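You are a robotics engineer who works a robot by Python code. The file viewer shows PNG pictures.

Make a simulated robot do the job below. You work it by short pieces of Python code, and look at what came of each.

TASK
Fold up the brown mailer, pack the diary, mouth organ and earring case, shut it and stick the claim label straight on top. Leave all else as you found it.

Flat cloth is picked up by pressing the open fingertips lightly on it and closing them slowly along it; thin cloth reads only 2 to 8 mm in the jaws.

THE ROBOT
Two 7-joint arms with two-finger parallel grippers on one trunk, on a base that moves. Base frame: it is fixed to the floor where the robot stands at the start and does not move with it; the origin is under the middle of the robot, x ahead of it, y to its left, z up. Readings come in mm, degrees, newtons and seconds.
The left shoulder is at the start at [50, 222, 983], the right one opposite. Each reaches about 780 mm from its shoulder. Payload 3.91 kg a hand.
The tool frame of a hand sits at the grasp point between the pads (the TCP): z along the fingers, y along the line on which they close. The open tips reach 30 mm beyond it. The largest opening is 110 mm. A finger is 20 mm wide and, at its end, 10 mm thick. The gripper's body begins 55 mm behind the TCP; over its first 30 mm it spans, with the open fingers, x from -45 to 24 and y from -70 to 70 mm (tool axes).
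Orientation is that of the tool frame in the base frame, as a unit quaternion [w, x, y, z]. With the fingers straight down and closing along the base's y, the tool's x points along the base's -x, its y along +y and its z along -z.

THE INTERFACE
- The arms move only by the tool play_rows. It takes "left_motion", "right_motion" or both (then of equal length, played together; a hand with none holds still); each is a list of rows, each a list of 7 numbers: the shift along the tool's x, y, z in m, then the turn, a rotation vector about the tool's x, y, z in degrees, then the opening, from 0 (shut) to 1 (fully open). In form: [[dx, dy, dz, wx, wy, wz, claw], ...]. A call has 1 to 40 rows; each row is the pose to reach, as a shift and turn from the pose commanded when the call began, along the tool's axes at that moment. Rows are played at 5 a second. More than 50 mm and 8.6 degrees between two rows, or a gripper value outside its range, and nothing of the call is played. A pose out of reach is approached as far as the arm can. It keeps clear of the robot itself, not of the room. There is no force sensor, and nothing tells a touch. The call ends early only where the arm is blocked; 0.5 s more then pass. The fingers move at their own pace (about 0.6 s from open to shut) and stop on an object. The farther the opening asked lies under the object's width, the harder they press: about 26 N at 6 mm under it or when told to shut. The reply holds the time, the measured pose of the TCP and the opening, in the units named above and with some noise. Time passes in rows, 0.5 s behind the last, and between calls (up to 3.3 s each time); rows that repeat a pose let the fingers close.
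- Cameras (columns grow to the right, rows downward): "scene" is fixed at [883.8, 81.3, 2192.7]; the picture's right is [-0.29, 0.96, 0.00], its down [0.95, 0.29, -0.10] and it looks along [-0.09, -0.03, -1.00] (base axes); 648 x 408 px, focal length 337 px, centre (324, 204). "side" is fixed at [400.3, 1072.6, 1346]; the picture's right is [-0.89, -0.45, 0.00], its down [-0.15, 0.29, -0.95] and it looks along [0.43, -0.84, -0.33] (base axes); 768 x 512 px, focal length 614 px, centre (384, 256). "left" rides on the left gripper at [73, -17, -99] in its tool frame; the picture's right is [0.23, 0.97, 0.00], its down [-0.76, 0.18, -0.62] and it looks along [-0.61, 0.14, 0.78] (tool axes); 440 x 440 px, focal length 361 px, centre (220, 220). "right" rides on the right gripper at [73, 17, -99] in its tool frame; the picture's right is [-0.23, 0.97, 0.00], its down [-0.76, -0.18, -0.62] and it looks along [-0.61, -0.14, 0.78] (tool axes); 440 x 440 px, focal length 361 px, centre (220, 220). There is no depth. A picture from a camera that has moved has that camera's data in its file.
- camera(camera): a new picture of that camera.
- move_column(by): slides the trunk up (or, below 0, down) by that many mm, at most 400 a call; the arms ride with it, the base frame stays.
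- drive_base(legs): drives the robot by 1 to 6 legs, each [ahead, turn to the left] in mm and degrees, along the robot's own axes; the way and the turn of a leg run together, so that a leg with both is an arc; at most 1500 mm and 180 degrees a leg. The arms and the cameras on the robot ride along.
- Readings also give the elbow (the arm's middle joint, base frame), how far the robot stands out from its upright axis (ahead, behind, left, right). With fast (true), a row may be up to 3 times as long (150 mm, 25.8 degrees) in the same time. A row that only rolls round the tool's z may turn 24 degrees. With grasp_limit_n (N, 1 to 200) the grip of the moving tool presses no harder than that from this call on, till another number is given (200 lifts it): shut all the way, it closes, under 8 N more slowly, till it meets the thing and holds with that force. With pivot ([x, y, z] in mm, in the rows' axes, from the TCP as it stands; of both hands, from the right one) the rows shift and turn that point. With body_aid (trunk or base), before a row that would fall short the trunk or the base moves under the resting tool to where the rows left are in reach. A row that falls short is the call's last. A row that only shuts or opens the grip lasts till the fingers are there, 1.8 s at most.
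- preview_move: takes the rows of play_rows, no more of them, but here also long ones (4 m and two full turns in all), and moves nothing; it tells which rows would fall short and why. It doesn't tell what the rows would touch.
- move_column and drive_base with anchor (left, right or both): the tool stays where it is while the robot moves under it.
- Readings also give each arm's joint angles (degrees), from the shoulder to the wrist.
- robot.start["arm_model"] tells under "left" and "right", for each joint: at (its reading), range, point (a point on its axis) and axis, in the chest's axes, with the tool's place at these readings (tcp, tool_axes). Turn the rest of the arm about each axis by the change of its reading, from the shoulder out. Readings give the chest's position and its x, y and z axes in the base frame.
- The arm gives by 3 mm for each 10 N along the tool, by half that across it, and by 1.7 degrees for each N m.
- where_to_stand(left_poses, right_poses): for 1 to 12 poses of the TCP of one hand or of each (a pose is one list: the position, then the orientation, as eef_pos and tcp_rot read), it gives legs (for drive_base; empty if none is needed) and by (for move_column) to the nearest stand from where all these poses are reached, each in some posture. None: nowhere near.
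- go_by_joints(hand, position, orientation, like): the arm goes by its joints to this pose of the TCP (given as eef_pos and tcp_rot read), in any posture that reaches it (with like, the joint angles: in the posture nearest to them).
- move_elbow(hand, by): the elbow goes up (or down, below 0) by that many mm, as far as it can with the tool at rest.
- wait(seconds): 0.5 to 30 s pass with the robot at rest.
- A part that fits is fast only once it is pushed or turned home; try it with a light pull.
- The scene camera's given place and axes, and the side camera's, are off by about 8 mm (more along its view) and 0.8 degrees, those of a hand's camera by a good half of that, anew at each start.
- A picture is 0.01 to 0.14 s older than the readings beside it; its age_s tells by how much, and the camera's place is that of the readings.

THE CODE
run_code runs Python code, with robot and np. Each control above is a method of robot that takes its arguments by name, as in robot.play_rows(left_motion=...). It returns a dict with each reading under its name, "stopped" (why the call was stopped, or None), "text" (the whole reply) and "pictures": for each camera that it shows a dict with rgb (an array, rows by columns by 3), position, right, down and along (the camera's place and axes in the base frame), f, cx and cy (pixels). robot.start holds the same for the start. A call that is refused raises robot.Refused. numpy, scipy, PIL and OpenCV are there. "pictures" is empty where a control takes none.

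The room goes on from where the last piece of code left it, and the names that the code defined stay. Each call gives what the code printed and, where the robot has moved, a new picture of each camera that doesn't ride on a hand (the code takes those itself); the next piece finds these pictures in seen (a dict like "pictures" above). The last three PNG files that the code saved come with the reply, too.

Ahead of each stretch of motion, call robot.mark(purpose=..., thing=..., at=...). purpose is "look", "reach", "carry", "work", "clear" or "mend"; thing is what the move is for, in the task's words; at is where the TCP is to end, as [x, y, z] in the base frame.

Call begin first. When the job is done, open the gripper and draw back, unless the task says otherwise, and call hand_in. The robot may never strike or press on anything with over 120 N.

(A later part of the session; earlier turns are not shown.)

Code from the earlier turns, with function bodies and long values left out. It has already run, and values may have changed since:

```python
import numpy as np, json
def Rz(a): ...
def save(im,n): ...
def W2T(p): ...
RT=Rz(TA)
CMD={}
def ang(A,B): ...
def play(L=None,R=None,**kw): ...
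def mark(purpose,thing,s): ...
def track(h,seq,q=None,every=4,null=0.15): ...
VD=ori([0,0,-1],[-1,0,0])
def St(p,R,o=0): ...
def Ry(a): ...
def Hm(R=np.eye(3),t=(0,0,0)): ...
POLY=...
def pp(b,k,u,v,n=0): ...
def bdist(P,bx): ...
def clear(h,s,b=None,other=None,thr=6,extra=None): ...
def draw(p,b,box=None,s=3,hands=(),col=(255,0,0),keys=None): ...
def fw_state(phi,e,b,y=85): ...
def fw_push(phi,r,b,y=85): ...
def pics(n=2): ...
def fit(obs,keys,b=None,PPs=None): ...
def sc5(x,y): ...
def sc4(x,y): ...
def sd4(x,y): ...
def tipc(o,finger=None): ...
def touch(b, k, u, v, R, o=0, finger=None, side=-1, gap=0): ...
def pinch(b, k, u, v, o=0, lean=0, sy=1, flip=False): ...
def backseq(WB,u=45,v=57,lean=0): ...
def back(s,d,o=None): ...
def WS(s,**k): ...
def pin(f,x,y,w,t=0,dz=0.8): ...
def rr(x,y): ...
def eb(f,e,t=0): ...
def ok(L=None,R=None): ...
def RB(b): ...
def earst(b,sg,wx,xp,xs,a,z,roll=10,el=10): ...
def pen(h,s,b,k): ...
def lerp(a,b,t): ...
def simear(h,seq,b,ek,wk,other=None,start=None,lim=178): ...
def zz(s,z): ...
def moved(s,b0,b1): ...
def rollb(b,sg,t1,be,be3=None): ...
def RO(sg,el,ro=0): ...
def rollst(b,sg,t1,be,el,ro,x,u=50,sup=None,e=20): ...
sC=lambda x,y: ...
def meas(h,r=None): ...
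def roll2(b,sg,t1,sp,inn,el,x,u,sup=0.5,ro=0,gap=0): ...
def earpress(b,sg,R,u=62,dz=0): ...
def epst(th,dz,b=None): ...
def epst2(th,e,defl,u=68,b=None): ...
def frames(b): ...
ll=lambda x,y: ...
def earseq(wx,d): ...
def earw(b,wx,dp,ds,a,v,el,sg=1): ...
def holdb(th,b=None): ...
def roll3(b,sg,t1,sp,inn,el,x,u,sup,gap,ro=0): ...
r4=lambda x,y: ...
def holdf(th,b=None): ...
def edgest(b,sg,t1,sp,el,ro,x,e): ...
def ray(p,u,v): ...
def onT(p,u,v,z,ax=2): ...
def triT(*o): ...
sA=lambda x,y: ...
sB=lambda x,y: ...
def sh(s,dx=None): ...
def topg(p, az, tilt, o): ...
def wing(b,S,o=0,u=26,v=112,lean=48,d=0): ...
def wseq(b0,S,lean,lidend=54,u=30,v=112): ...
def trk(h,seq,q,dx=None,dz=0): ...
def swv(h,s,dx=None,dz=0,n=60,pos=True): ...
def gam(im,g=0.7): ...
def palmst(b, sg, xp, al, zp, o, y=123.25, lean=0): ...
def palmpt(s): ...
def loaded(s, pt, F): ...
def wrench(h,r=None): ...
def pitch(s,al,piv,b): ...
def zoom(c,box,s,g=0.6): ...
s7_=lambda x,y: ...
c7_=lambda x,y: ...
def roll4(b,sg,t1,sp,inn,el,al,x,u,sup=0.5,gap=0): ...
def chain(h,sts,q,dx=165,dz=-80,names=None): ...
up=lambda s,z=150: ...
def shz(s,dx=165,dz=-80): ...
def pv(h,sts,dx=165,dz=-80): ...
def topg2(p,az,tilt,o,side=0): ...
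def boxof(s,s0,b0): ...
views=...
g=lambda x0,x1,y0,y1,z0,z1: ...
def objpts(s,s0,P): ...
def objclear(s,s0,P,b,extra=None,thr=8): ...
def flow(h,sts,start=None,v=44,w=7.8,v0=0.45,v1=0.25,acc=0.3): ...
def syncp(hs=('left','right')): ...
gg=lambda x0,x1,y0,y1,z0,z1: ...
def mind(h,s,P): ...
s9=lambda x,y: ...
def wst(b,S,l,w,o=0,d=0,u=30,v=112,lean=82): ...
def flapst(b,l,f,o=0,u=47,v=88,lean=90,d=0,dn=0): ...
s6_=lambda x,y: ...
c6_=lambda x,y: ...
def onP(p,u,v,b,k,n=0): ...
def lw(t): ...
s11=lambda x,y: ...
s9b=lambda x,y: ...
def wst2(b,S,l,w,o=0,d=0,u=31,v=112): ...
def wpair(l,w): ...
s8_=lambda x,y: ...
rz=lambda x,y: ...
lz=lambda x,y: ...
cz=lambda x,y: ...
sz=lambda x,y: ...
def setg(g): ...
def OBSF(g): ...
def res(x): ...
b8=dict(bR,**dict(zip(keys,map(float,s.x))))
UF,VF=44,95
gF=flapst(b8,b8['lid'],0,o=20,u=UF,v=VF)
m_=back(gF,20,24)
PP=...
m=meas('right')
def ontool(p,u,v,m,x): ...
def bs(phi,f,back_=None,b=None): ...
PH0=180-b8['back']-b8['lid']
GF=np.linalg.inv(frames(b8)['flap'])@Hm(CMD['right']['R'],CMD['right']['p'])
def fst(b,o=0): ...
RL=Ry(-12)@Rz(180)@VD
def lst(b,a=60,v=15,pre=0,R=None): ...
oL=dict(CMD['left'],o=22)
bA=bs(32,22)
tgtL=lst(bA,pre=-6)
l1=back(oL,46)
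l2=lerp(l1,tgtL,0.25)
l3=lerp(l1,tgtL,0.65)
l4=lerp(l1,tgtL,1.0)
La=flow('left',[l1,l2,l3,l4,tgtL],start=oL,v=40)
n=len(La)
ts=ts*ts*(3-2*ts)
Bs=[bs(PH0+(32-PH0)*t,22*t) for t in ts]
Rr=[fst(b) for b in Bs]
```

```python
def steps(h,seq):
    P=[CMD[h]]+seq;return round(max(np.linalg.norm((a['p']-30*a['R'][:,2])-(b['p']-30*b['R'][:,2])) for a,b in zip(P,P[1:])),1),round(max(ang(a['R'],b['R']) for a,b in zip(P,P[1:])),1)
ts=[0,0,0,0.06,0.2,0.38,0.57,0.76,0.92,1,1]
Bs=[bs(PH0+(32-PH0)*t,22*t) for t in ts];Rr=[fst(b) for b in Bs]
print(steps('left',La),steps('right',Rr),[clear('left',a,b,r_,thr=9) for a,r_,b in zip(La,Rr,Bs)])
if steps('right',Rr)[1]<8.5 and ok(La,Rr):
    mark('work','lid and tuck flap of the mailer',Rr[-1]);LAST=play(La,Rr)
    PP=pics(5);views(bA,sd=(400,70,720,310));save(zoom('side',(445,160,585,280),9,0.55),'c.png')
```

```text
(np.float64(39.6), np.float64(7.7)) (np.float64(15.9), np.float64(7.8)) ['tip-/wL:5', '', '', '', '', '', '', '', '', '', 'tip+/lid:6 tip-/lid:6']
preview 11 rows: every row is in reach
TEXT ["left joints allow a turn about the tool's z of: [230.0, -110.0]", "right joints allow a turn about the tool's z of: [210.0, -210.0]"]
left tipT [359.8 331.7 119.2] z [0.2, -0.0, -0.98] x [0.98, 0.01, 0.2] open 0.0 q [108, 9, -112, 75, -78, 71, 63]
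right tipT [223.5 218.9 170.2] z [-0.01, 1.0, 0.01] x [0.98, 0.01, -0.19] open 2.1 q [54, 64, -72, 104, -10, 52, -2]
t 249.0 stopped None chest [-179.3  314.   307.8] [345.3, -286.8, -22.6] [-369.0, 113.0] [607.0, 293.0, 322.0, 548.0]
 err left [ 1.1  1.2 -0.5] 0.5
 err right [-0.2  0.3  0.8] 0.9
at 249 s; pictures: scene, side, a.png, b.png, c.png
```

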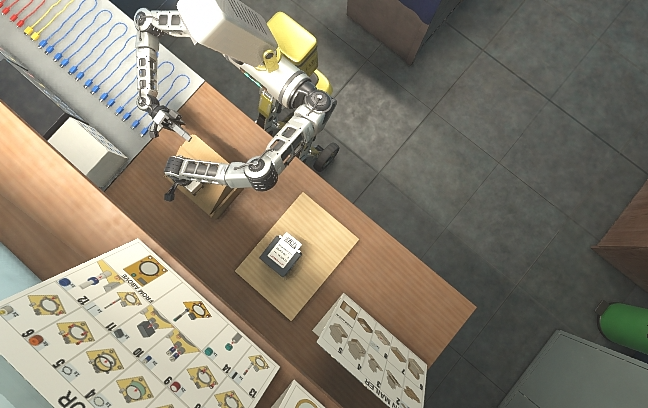

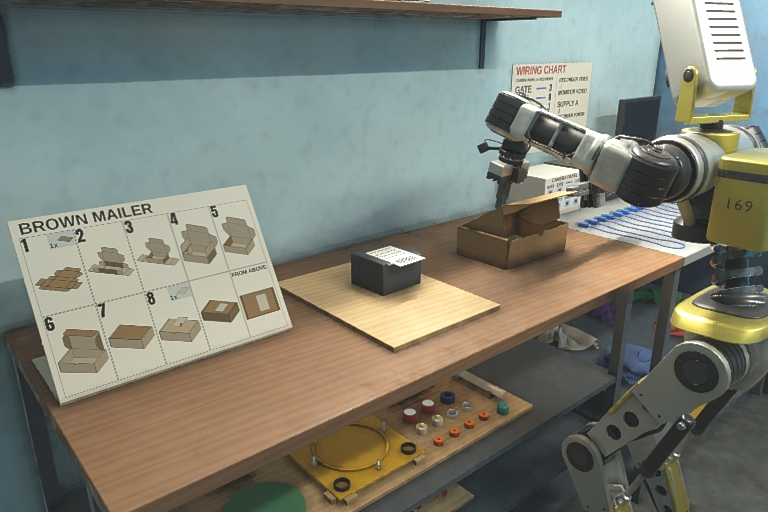

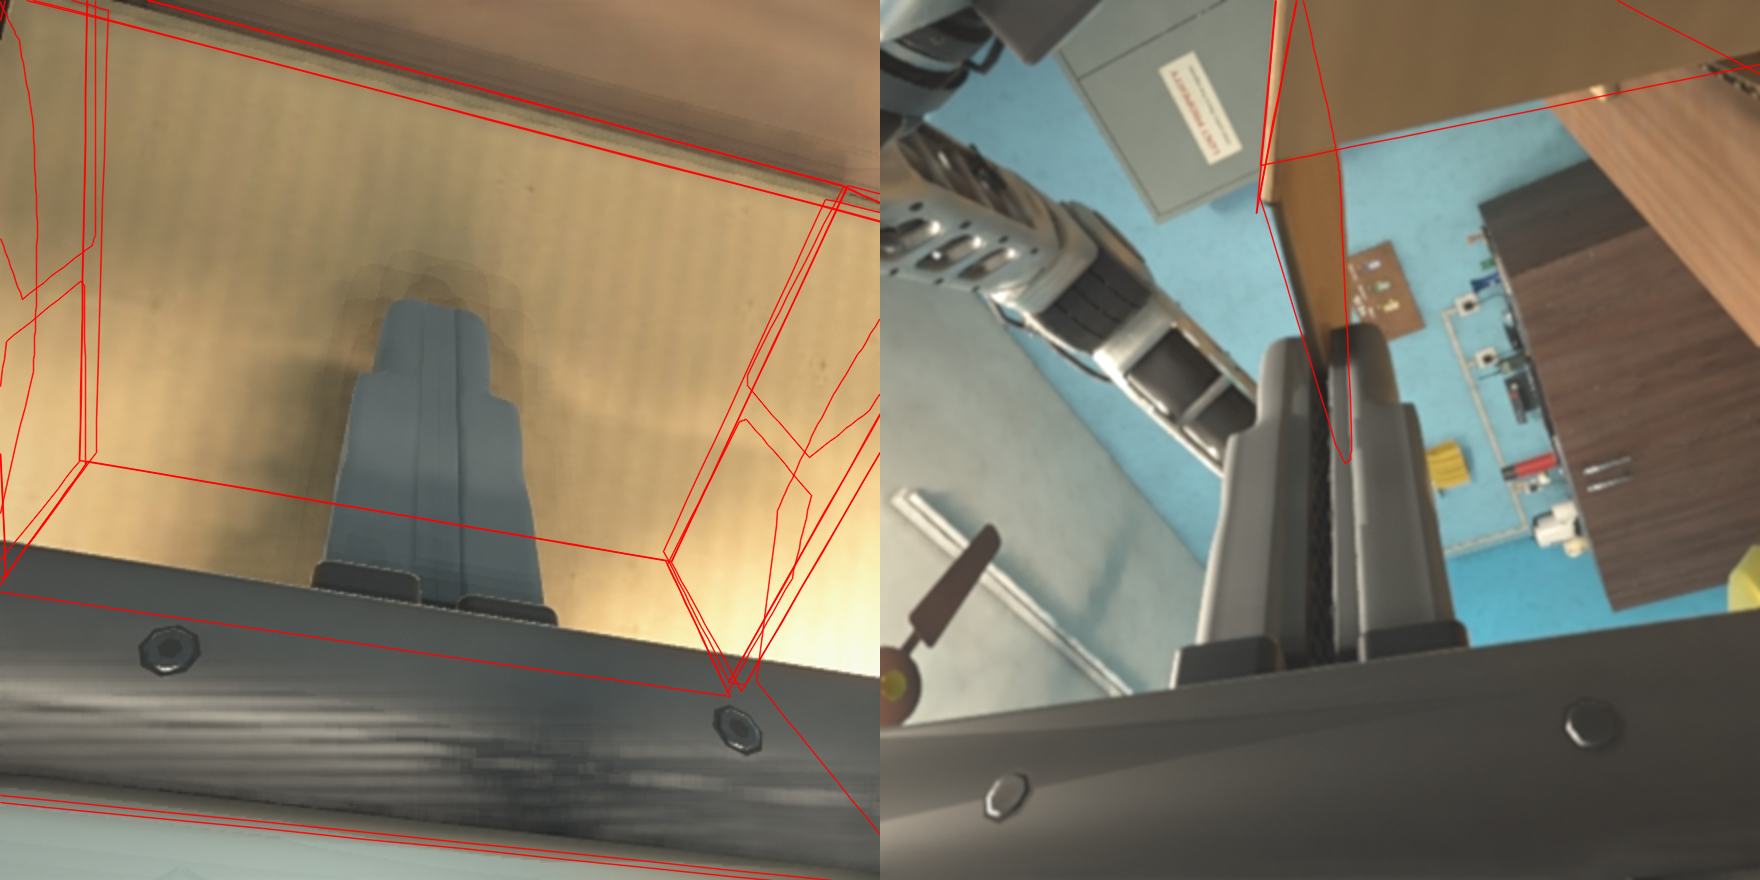

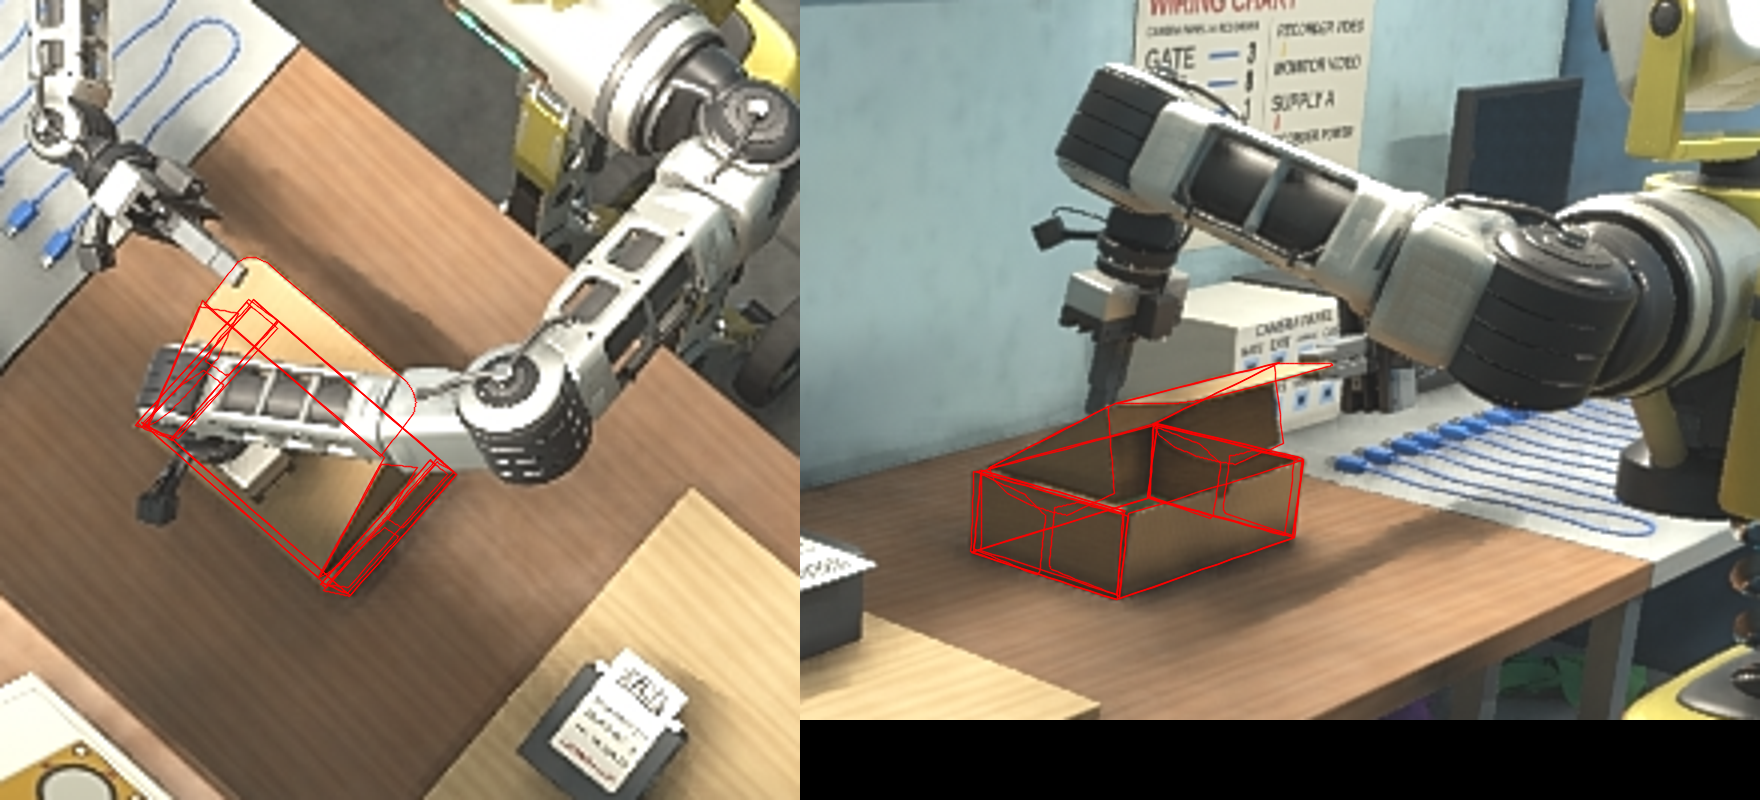

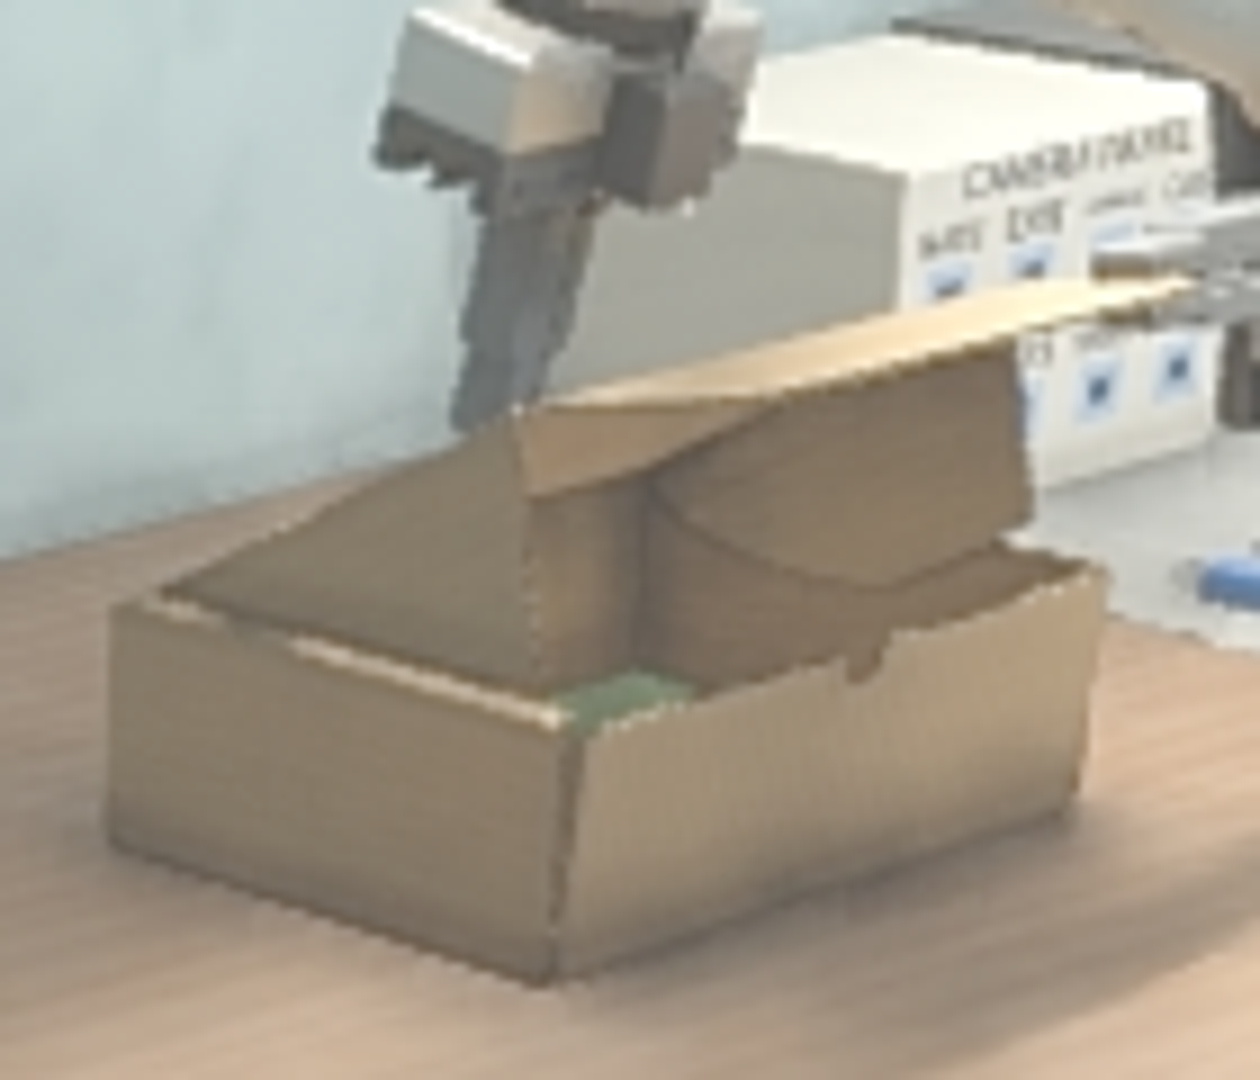

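```python
import inspect
PP=pics(1)
views(bA,sd=(400,70,720,310))
print(bA)
```

```text
{'x': 323.66050185645184, 'y': 315.4024064085776, 'z': 2.8696119830151945, 'yaw': 0.2224174857487068, 'tilt': 0, 'front': 86.98959790820125, 'back': 94.07527346136133, 'lid': 53.924726538638666, 'flap': 22, 'eFL': 90, 'eFR': 90, 'eBL': 90, 'eBR': 90, 'wL': 87, 'wR': 87, 'outL': 90, 'spL': 90, 'inL': 90, 'outR': 90, 'spR': 90, 'inR': 90, 'roll': 0.0}
at 249 s; pictures: a.png, b.png
```

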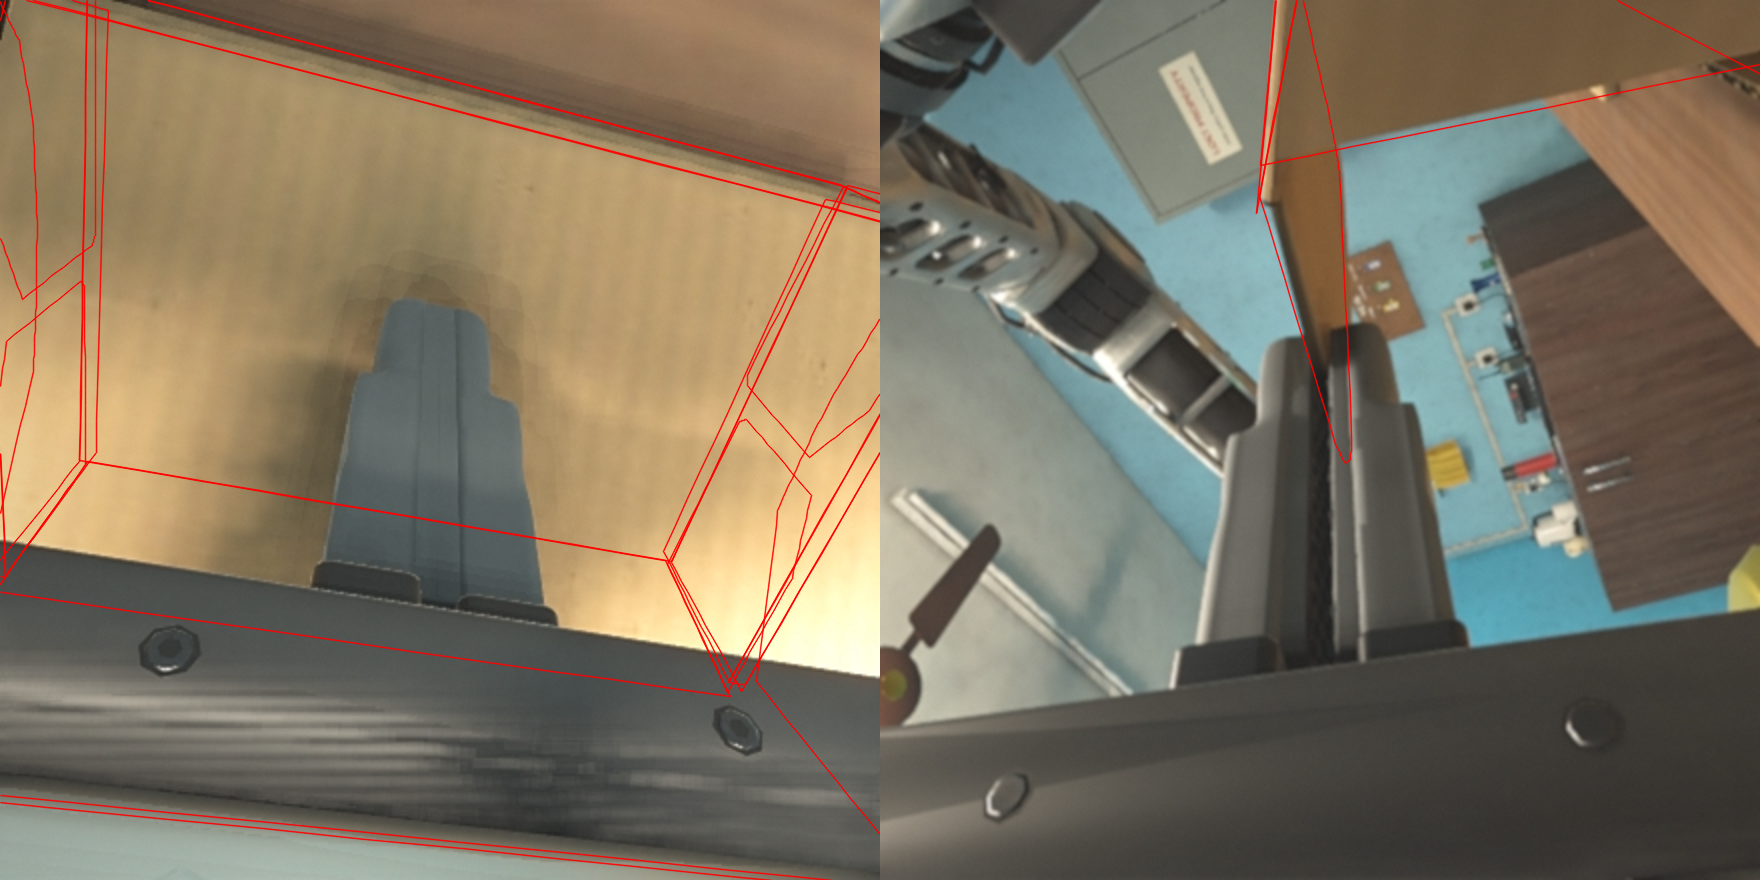

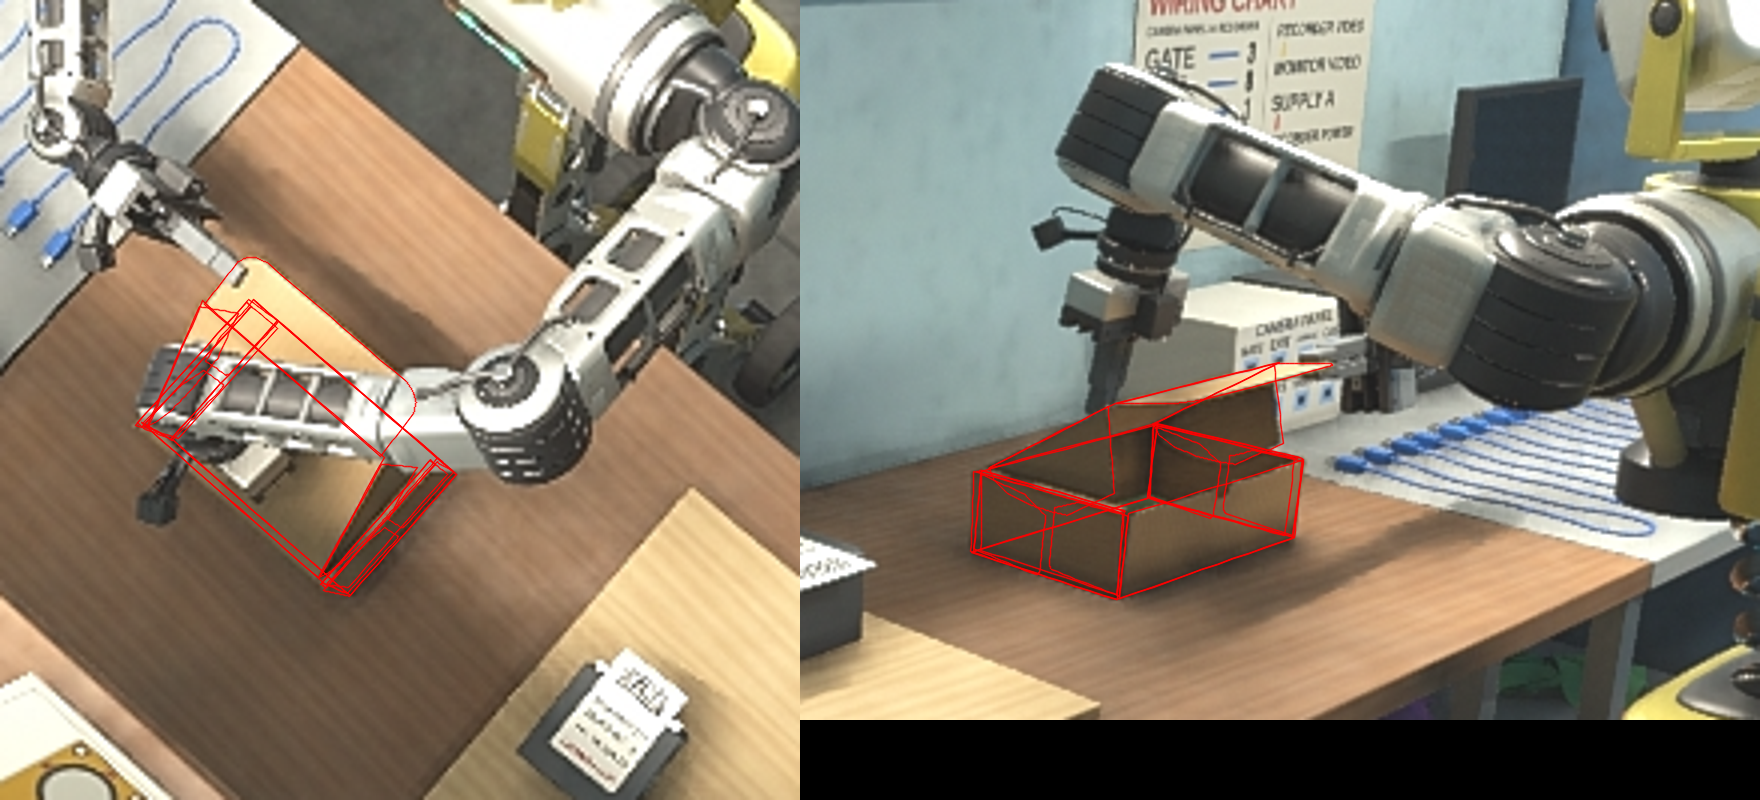

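```python
print(meas('left')['p'],CMD['left']['p'],lst(bA)['p'],wrench('left'),wrench('right'))
print(meas('right')['p'],CMD['right']['p'],fst(bA)['p'])
fs=[22,22,25,31,38,45,52,59,66,73,80,86,90]
bks=np.interp(fs,[22,90],[94.1,89.5])
BS=[bs(32,f,k) for f,k in zip(fs,bks)]
Rs=[fst(b) for b in BS];Ls=[lst(b,pre=p) for b,p in zip(BS,[0,4]+[4.5]*20)]
for b,r,l in zip(BS,Rs,Ls):
    print(b['flap'],r['p'].round(1),l['p'].round(1),'tip',pp(b,'flap',67.5,0,0).round(1),clear('right',r,b,l,thr=4))
print(steps('right',Rs),steps('left',Ls),ok(Ls,Rs))
track('right',Rs,LAST['right_joints'] if 'right_joints' in LAST else None,3) if False else None
print([k for k in LAST.keys()])
```

```text
[359.8 331.7 119.2] [358.8 330.5 119.8] [358.8 330.5 113.8] (array([-7., -8.,  1.]), array([ 0.2, -0.1, -0.2])) (array([ 1., -1., -4.]), array([-0.2, -0.4, -0.2]))
[223.5 218.9 170.2] [223.7 218.5 169.4] [223.7 218.5 169.4]
22 [223.7 218.5 169.4] [358.7 330.5 113.8] tip [200.  314.9 174.7] tip+/flap:1 tip-/flap:-1
22 [223.7 218.5 169.4] [358.7 330.5 109.8] tip [200.  314.9 174.7] tip+/flap:1 tip-/flap:-1
25 [223.7 218.5 167.1] [359.  330.5 109.3] tip [199.7 314.9 171.2] tip+/flap:1 tip-/flap:-1
31 [224.  218.5 162.6] [359.5 330.5 109.3] tip [199.8 314.9 164.2] tip+/flap:1 tip-/flap:-1
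38 [225.  218.5 157.3] [360.2 330.5 109.4] tip [200.8 314.9 156. ] tip+/flap:1 tip-/flap:-1
45 [226.7 218.6 152.1] [360.8 330.5 109.4] tip [202.8 314.9 147.9] tip+/flap:1 tip-/flap:-1
52 [229.  218.6 147.1] [361.4 330.5 109.4] tip [205.7 314.9 140. ] tip+/flap:1 tip-/flap:-1
59 [231.9 218.6 142.3] [362.1 330.5 109.4] tip [209.6 315.  132.5] tip+/flap:1 tip-/flap:-1
66 [235.3 218.6 137.8] [362.7 330.5 109.5] tip [214.5 315.  125.4] tip+/flap:1 tip-/flap:-1
73 [239.3 218.6 133.7] [363.4 330.5 109.5] tip [220.1 315.  118.9] tip+/flap:1 tip-/flap:-1
80 [243.8 218.6 130. ] [364.  330.5 109.5] tip [226.5 315.  113. ] tip+/flap:1 tip-/flap:-1
86 [247.9 218.6 127.2] [364.5 330.5 109.5] tip [232.6 315.  108.5] tip+/flap:1 tip-/flap:-1
90 [250.9 218.6 125.6] [364.9 330.5 109.5] tip [236.8 315.1 105.9] tip+/flap:1 tip-/flap:-1
preview 13 rows: every row is in reach
(np.float64(5.8), np.float64(7.0)) (np.float64(6.0), np.float64(0.0)) True
['stopped', 'text', 'time_s', 'left_eef_pos', 'left_tcp_rot', 'left_opening', 'left_joint angles', 'left_elbow', 'right_eef_pos', 'right_tcp_rot', 'right_opening', 'right_joint angles', 'right_elbow', "left joints allow a turn about the tool's z of", "right joints allow a turn about the tool's z of", 'trunk travel left (down, up)', 'robot x, y, heading', 'stands out', 'chest position', 'chest axes', 'pictures']
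at 249 s; pictures: scene, side
```

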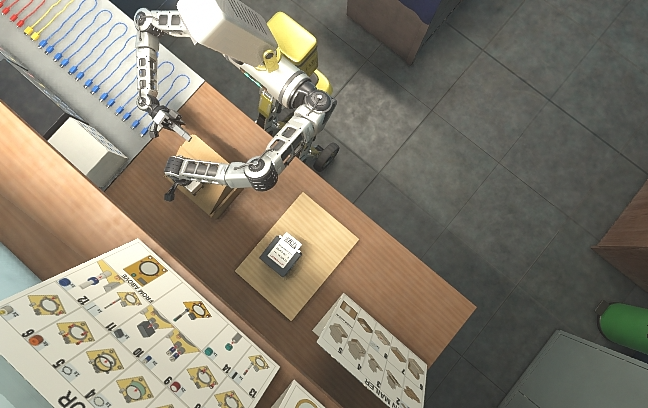

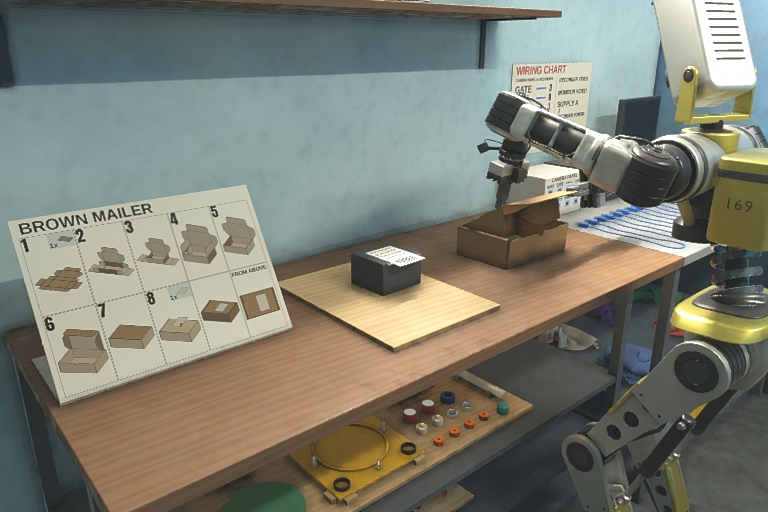

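```python
mark('work','mailer tuck flap',Rs[-1])
LAST=play(Ls[:9],Rs[:9])
print(wrench('left'),wrench('right'),LAST['right_opening'])
PP=pics(1);bA=BS[8]
views(bA,sd=(400,70,720,310))
save(zoom('side',(445,160,585,280),9,0.55),'c.png')
```

```text
TEXT ["left joints allow a turn about the tool's z of: [230.0, -110.0]", "right joints allow a turn about the tool's z of: [260.0, -160.0]"]
left tipT [363.3 330.8 111.6] z [0.21, -0.0, -0.98] x [0.98, 0.0, 0.21] open 0.0 q [107, 9, -113, 74, -79, 70, 62]
right tipT [232.7 217.6 138.9] z [-0.02, 1.0, 0.0] x [0.83, 0.01, 0.55] open 2.1 q [44, 58, -62, 98, -18, 56, -45]
t 251.2 stopped None chest [-180.1  313.6  307.3] [345.3, -286.8, -22.6] [-369.0, 113.0] [611.0, 293.0, 320.0, 536.0]
 err left [0.6 0.2 2.1] 0.3
 err right [-2.7 -1.   1.2] 0.9
(array([-4., -2., -8.]), array([ 0.1,  0.1, -0.1])) (array([15.,  3., -7.]), array([-0. , -0.2, -0.5])) 2.1
at 251 s; pictures: scene, side, a.png, b.png, c.png
```

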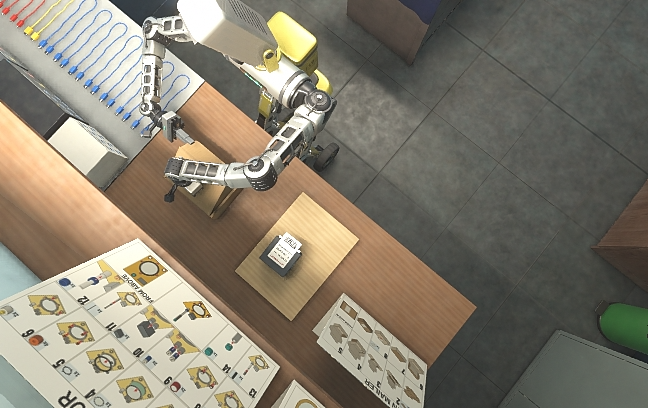

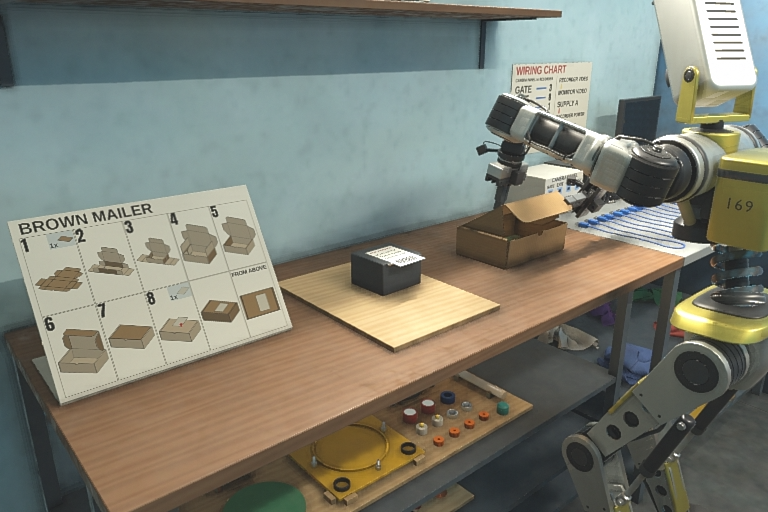

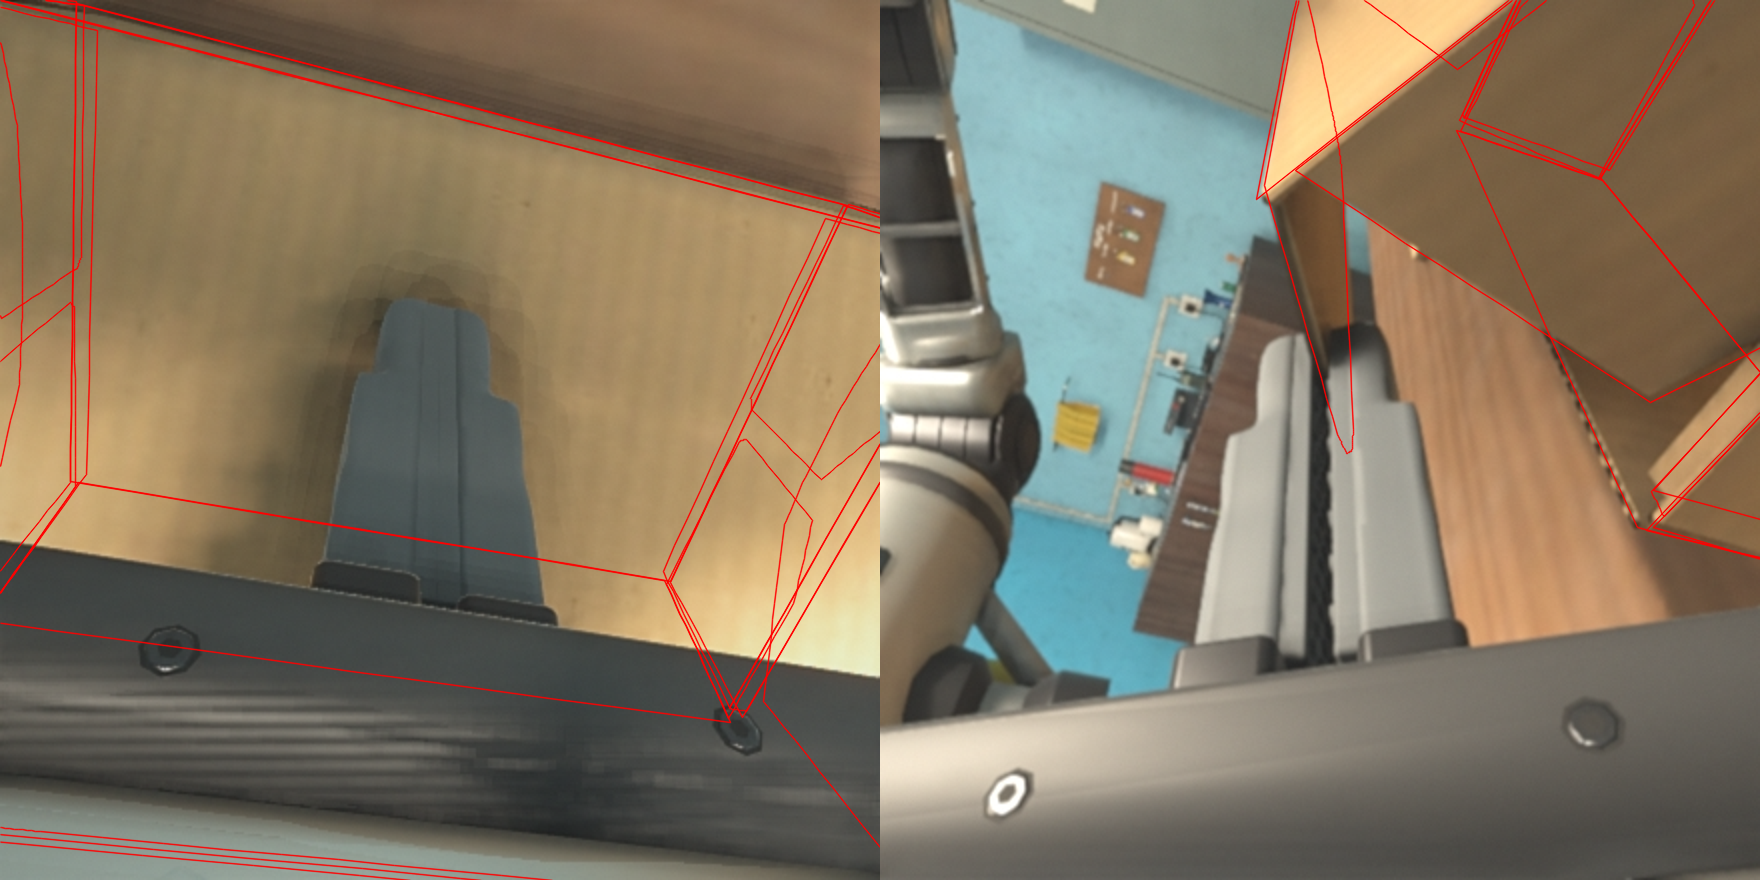

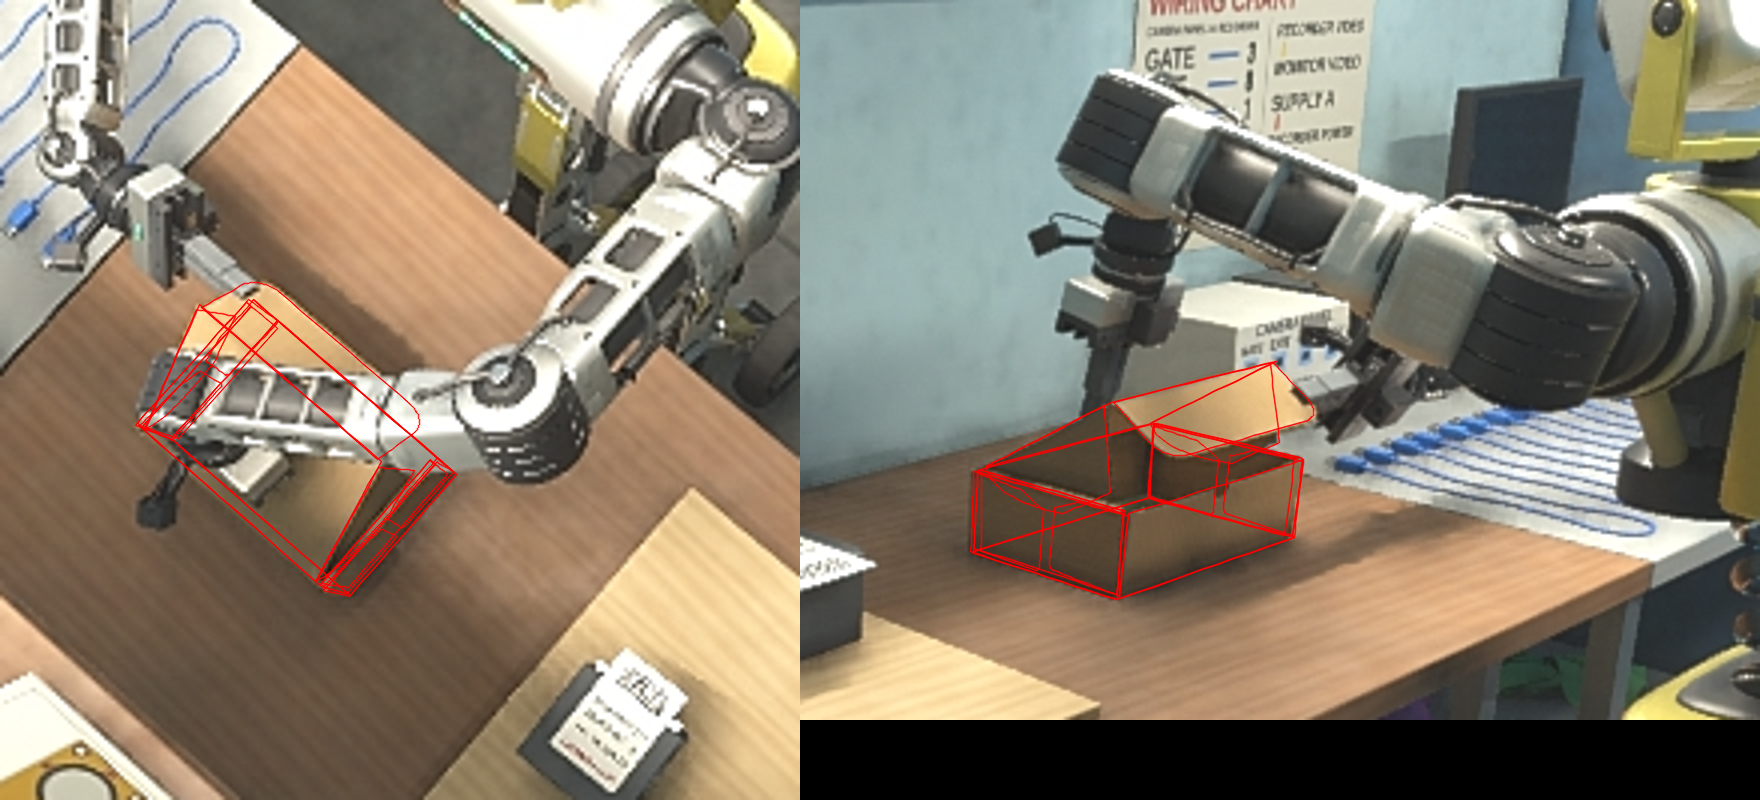

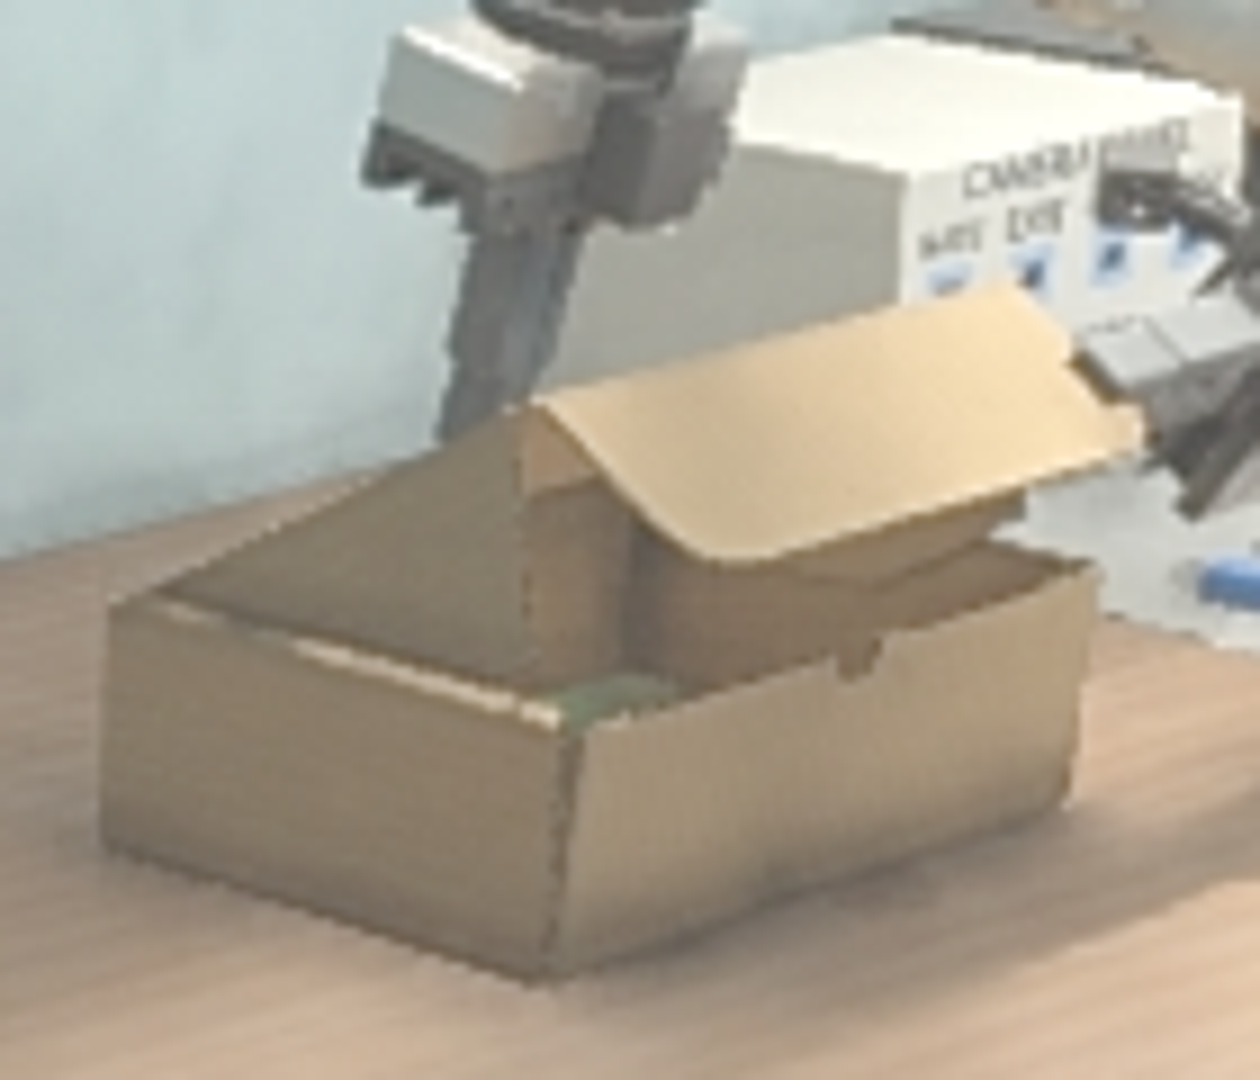

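```python
print(pp(b8,'front',76,0,0),pp(b8,'front',76,0,1.2),pp(b8,'front',76,0,-1.2))
for bk in (91,89,88):
  for f in (94,98,101):
    o=[]
    for phi in (32,28,26,24,22,20):
        b=bs(phi,f,bk);o.append(pp(b,'flap',67.5,0,-1.2)[[0,2]].round(1).tolist())
    print(bk,f,o)
for f in (94,98,101):
    b=bs(22,f,88.5);print(f,fst(b)['p'].round(1),clear('right',fst(b),b,lst(b),thr=5))
```

```text
[237.7 315.1  78.8] [238.9 315.1  78.8] [236.5 315.1  78.7]
91 94 [[237.8, 104.1], [236.5, 92.4], [236.2, 86.6], [236.0, 80.7], [236.1, 74.8], [236.4, 68.9]]
91 98 [[242.0, 102.0], [240.9, 90.6], [240.6, 84.9], [240.5, 79.2], [240.6, 73.4], [240.9, 67.7]]
91 101 [[245.3, 100.5], [244.2, 89.4], [244.0, 83.8], [243.9, 78.2], [244.1, 72.6], [244.4, 67.0]]
89 94 [[240.5, 104.1], [239.2, 92.4], [238.9, 86.6], [238.7, 80.7], [238.8, 74.8], [239.1, 68.9]]
89 98 [[244.7, 102.0], [243.6, 90.6], [243.3, 84.9], [243.2, 79.2], [243.3, 73.4], [243.6, 67.7]]
89 101 [[248.0, 100.5], [246.9, 89.4], [246.6, 83.8], [246.6, 78.2], [246.7, 72.6], [247.1, 67.0]]
88 94 [[241.9, 104.1], [240.6, 92.4], [240.2, 86.5], [240.1, 80.7], [240.1, 74.8], [240.4, 68.9]]
88 98 [[246.1, 101.9], [244.9, 90.5], [244.6, 84.8], [244.5, 79.1], [244.6, 73.4], [244.9, 67.7]]
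88 101 [[249.3, 100.5], [248.2, 89.4], [248.0, 83.8], [247.9, 78.2], [248.1, 72.6], [248.4, 67.0]]
94 [249.5 218.6  96.8] tip+/flap:1 tip-/flap:-1 fin+/eFR:4 tip+/wR:3 fin+/outR:2 fin+/spR:2 fin+/inR:4
98 [252.4 218.7  96. ] tip+/flap:1 tip-/flap:-1 fin+/eFR:4 tip+/wR:0 fin+/outR:2 fin+/spR:2 fin+/inR:4
101 [254.7 218.7  95.6] tip+/flap:1 tip-/flap:-1 fin+/eFR:4 tip+/wR:-2 fin+/outR:2 fin+/spR:2 fin+/inR:4
at 251 s; pictures: none, as the robot has not moved
```

```python
fs=[69,75,81,87,92,96,98,98.5];ph=[32,32,31.5,31,30,29,28,27.5]
bks=np.interp(fs,[66,98],[91.1,88.5])
BS=[bs(p,f,k) for p,f,k in zip(ph,fs,bks)]
Rs=[fst(b) for b in BS];Ls=[lst(b,pre=5) for b in BS]
print(steps('right',Rs),steps('left',Ls),ok(Ls,Rs))
for b,r,l in zip(BS,Rs,Ls): print(b['flap'],clear('right',r,b,l,thr=4))
mark('work','mailer tuck flap',Rs[-1])
LAST=play(Ls,Rs)
print(wrench('left'),wrench('right'),LAST['right_opening'])
PP=pics(1);bA=BS[-1]
views(bA,sd=(400,70,720,310))
save(zoom('side',(445,160,585,280),9,0.55),'c.png')
```

```text
preview 8 rows: every row is in reach
(np.float64(5.7), np.float64(6.5)) (np.float64(1.0), np.float64(0.0)) True
69 tip+/flap:1 tip-/flap:-1
75 tip+/flap:1 tip-/flap:-1
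81 tip+/flap:1 tip-/flap:-1
87 tip+/flap:1 tip-/flap:-1
92 tip+/flap:1 tip-/flap:-1 tip+/wR:4
96 tip+/flap:1 tip-/flap:-1 tip+/wR:1
98 tip+/flap:1 tip-/flap:-1 tip+/wR:0
98.5 tip+/flap:1 tip-/flap:-1 tip+/wR:-0
TEXT ["left joints allow a turn about the tool's z of: [230.0, -110.0]", "right joints allow a turn about the tool's z of: [300.0, -110.0]"]
left tipT [365.4 331.3 108.7] z [0.21, -0.0, -0.98] x [0.98, 0.0, 0.21] open 0.0 q [107, 9, -113, 74, -79, 70, 62]
right tipT [252.4 218.5 112.3] z [-0.01, 1.0, -0.0] x [0.33, 0.0, 0.94] open 1.7 q [39, 52, -56, 90, -24, 60, -80]
t 253.0 stopped None chest [-179.7  314.5  308.2] [345.3, -286.7, -22.6] [-369.0, 113.0] [611.0, 293.0, 320.0, 518.0]
 err left [1.6 0.8 3.8] 0.3
 err right [-2.7 -0.2  1.5] 0.5
(array([-12.,  -6., -14.]), array([ 0.1,  0.1, -0.1])) (array([ 17.,   1., -10.]), array([ 0.1, -0.2, -0.2])) 1.7
at 253 s; pictures: scene, side, a.png, b.png, c.png
```

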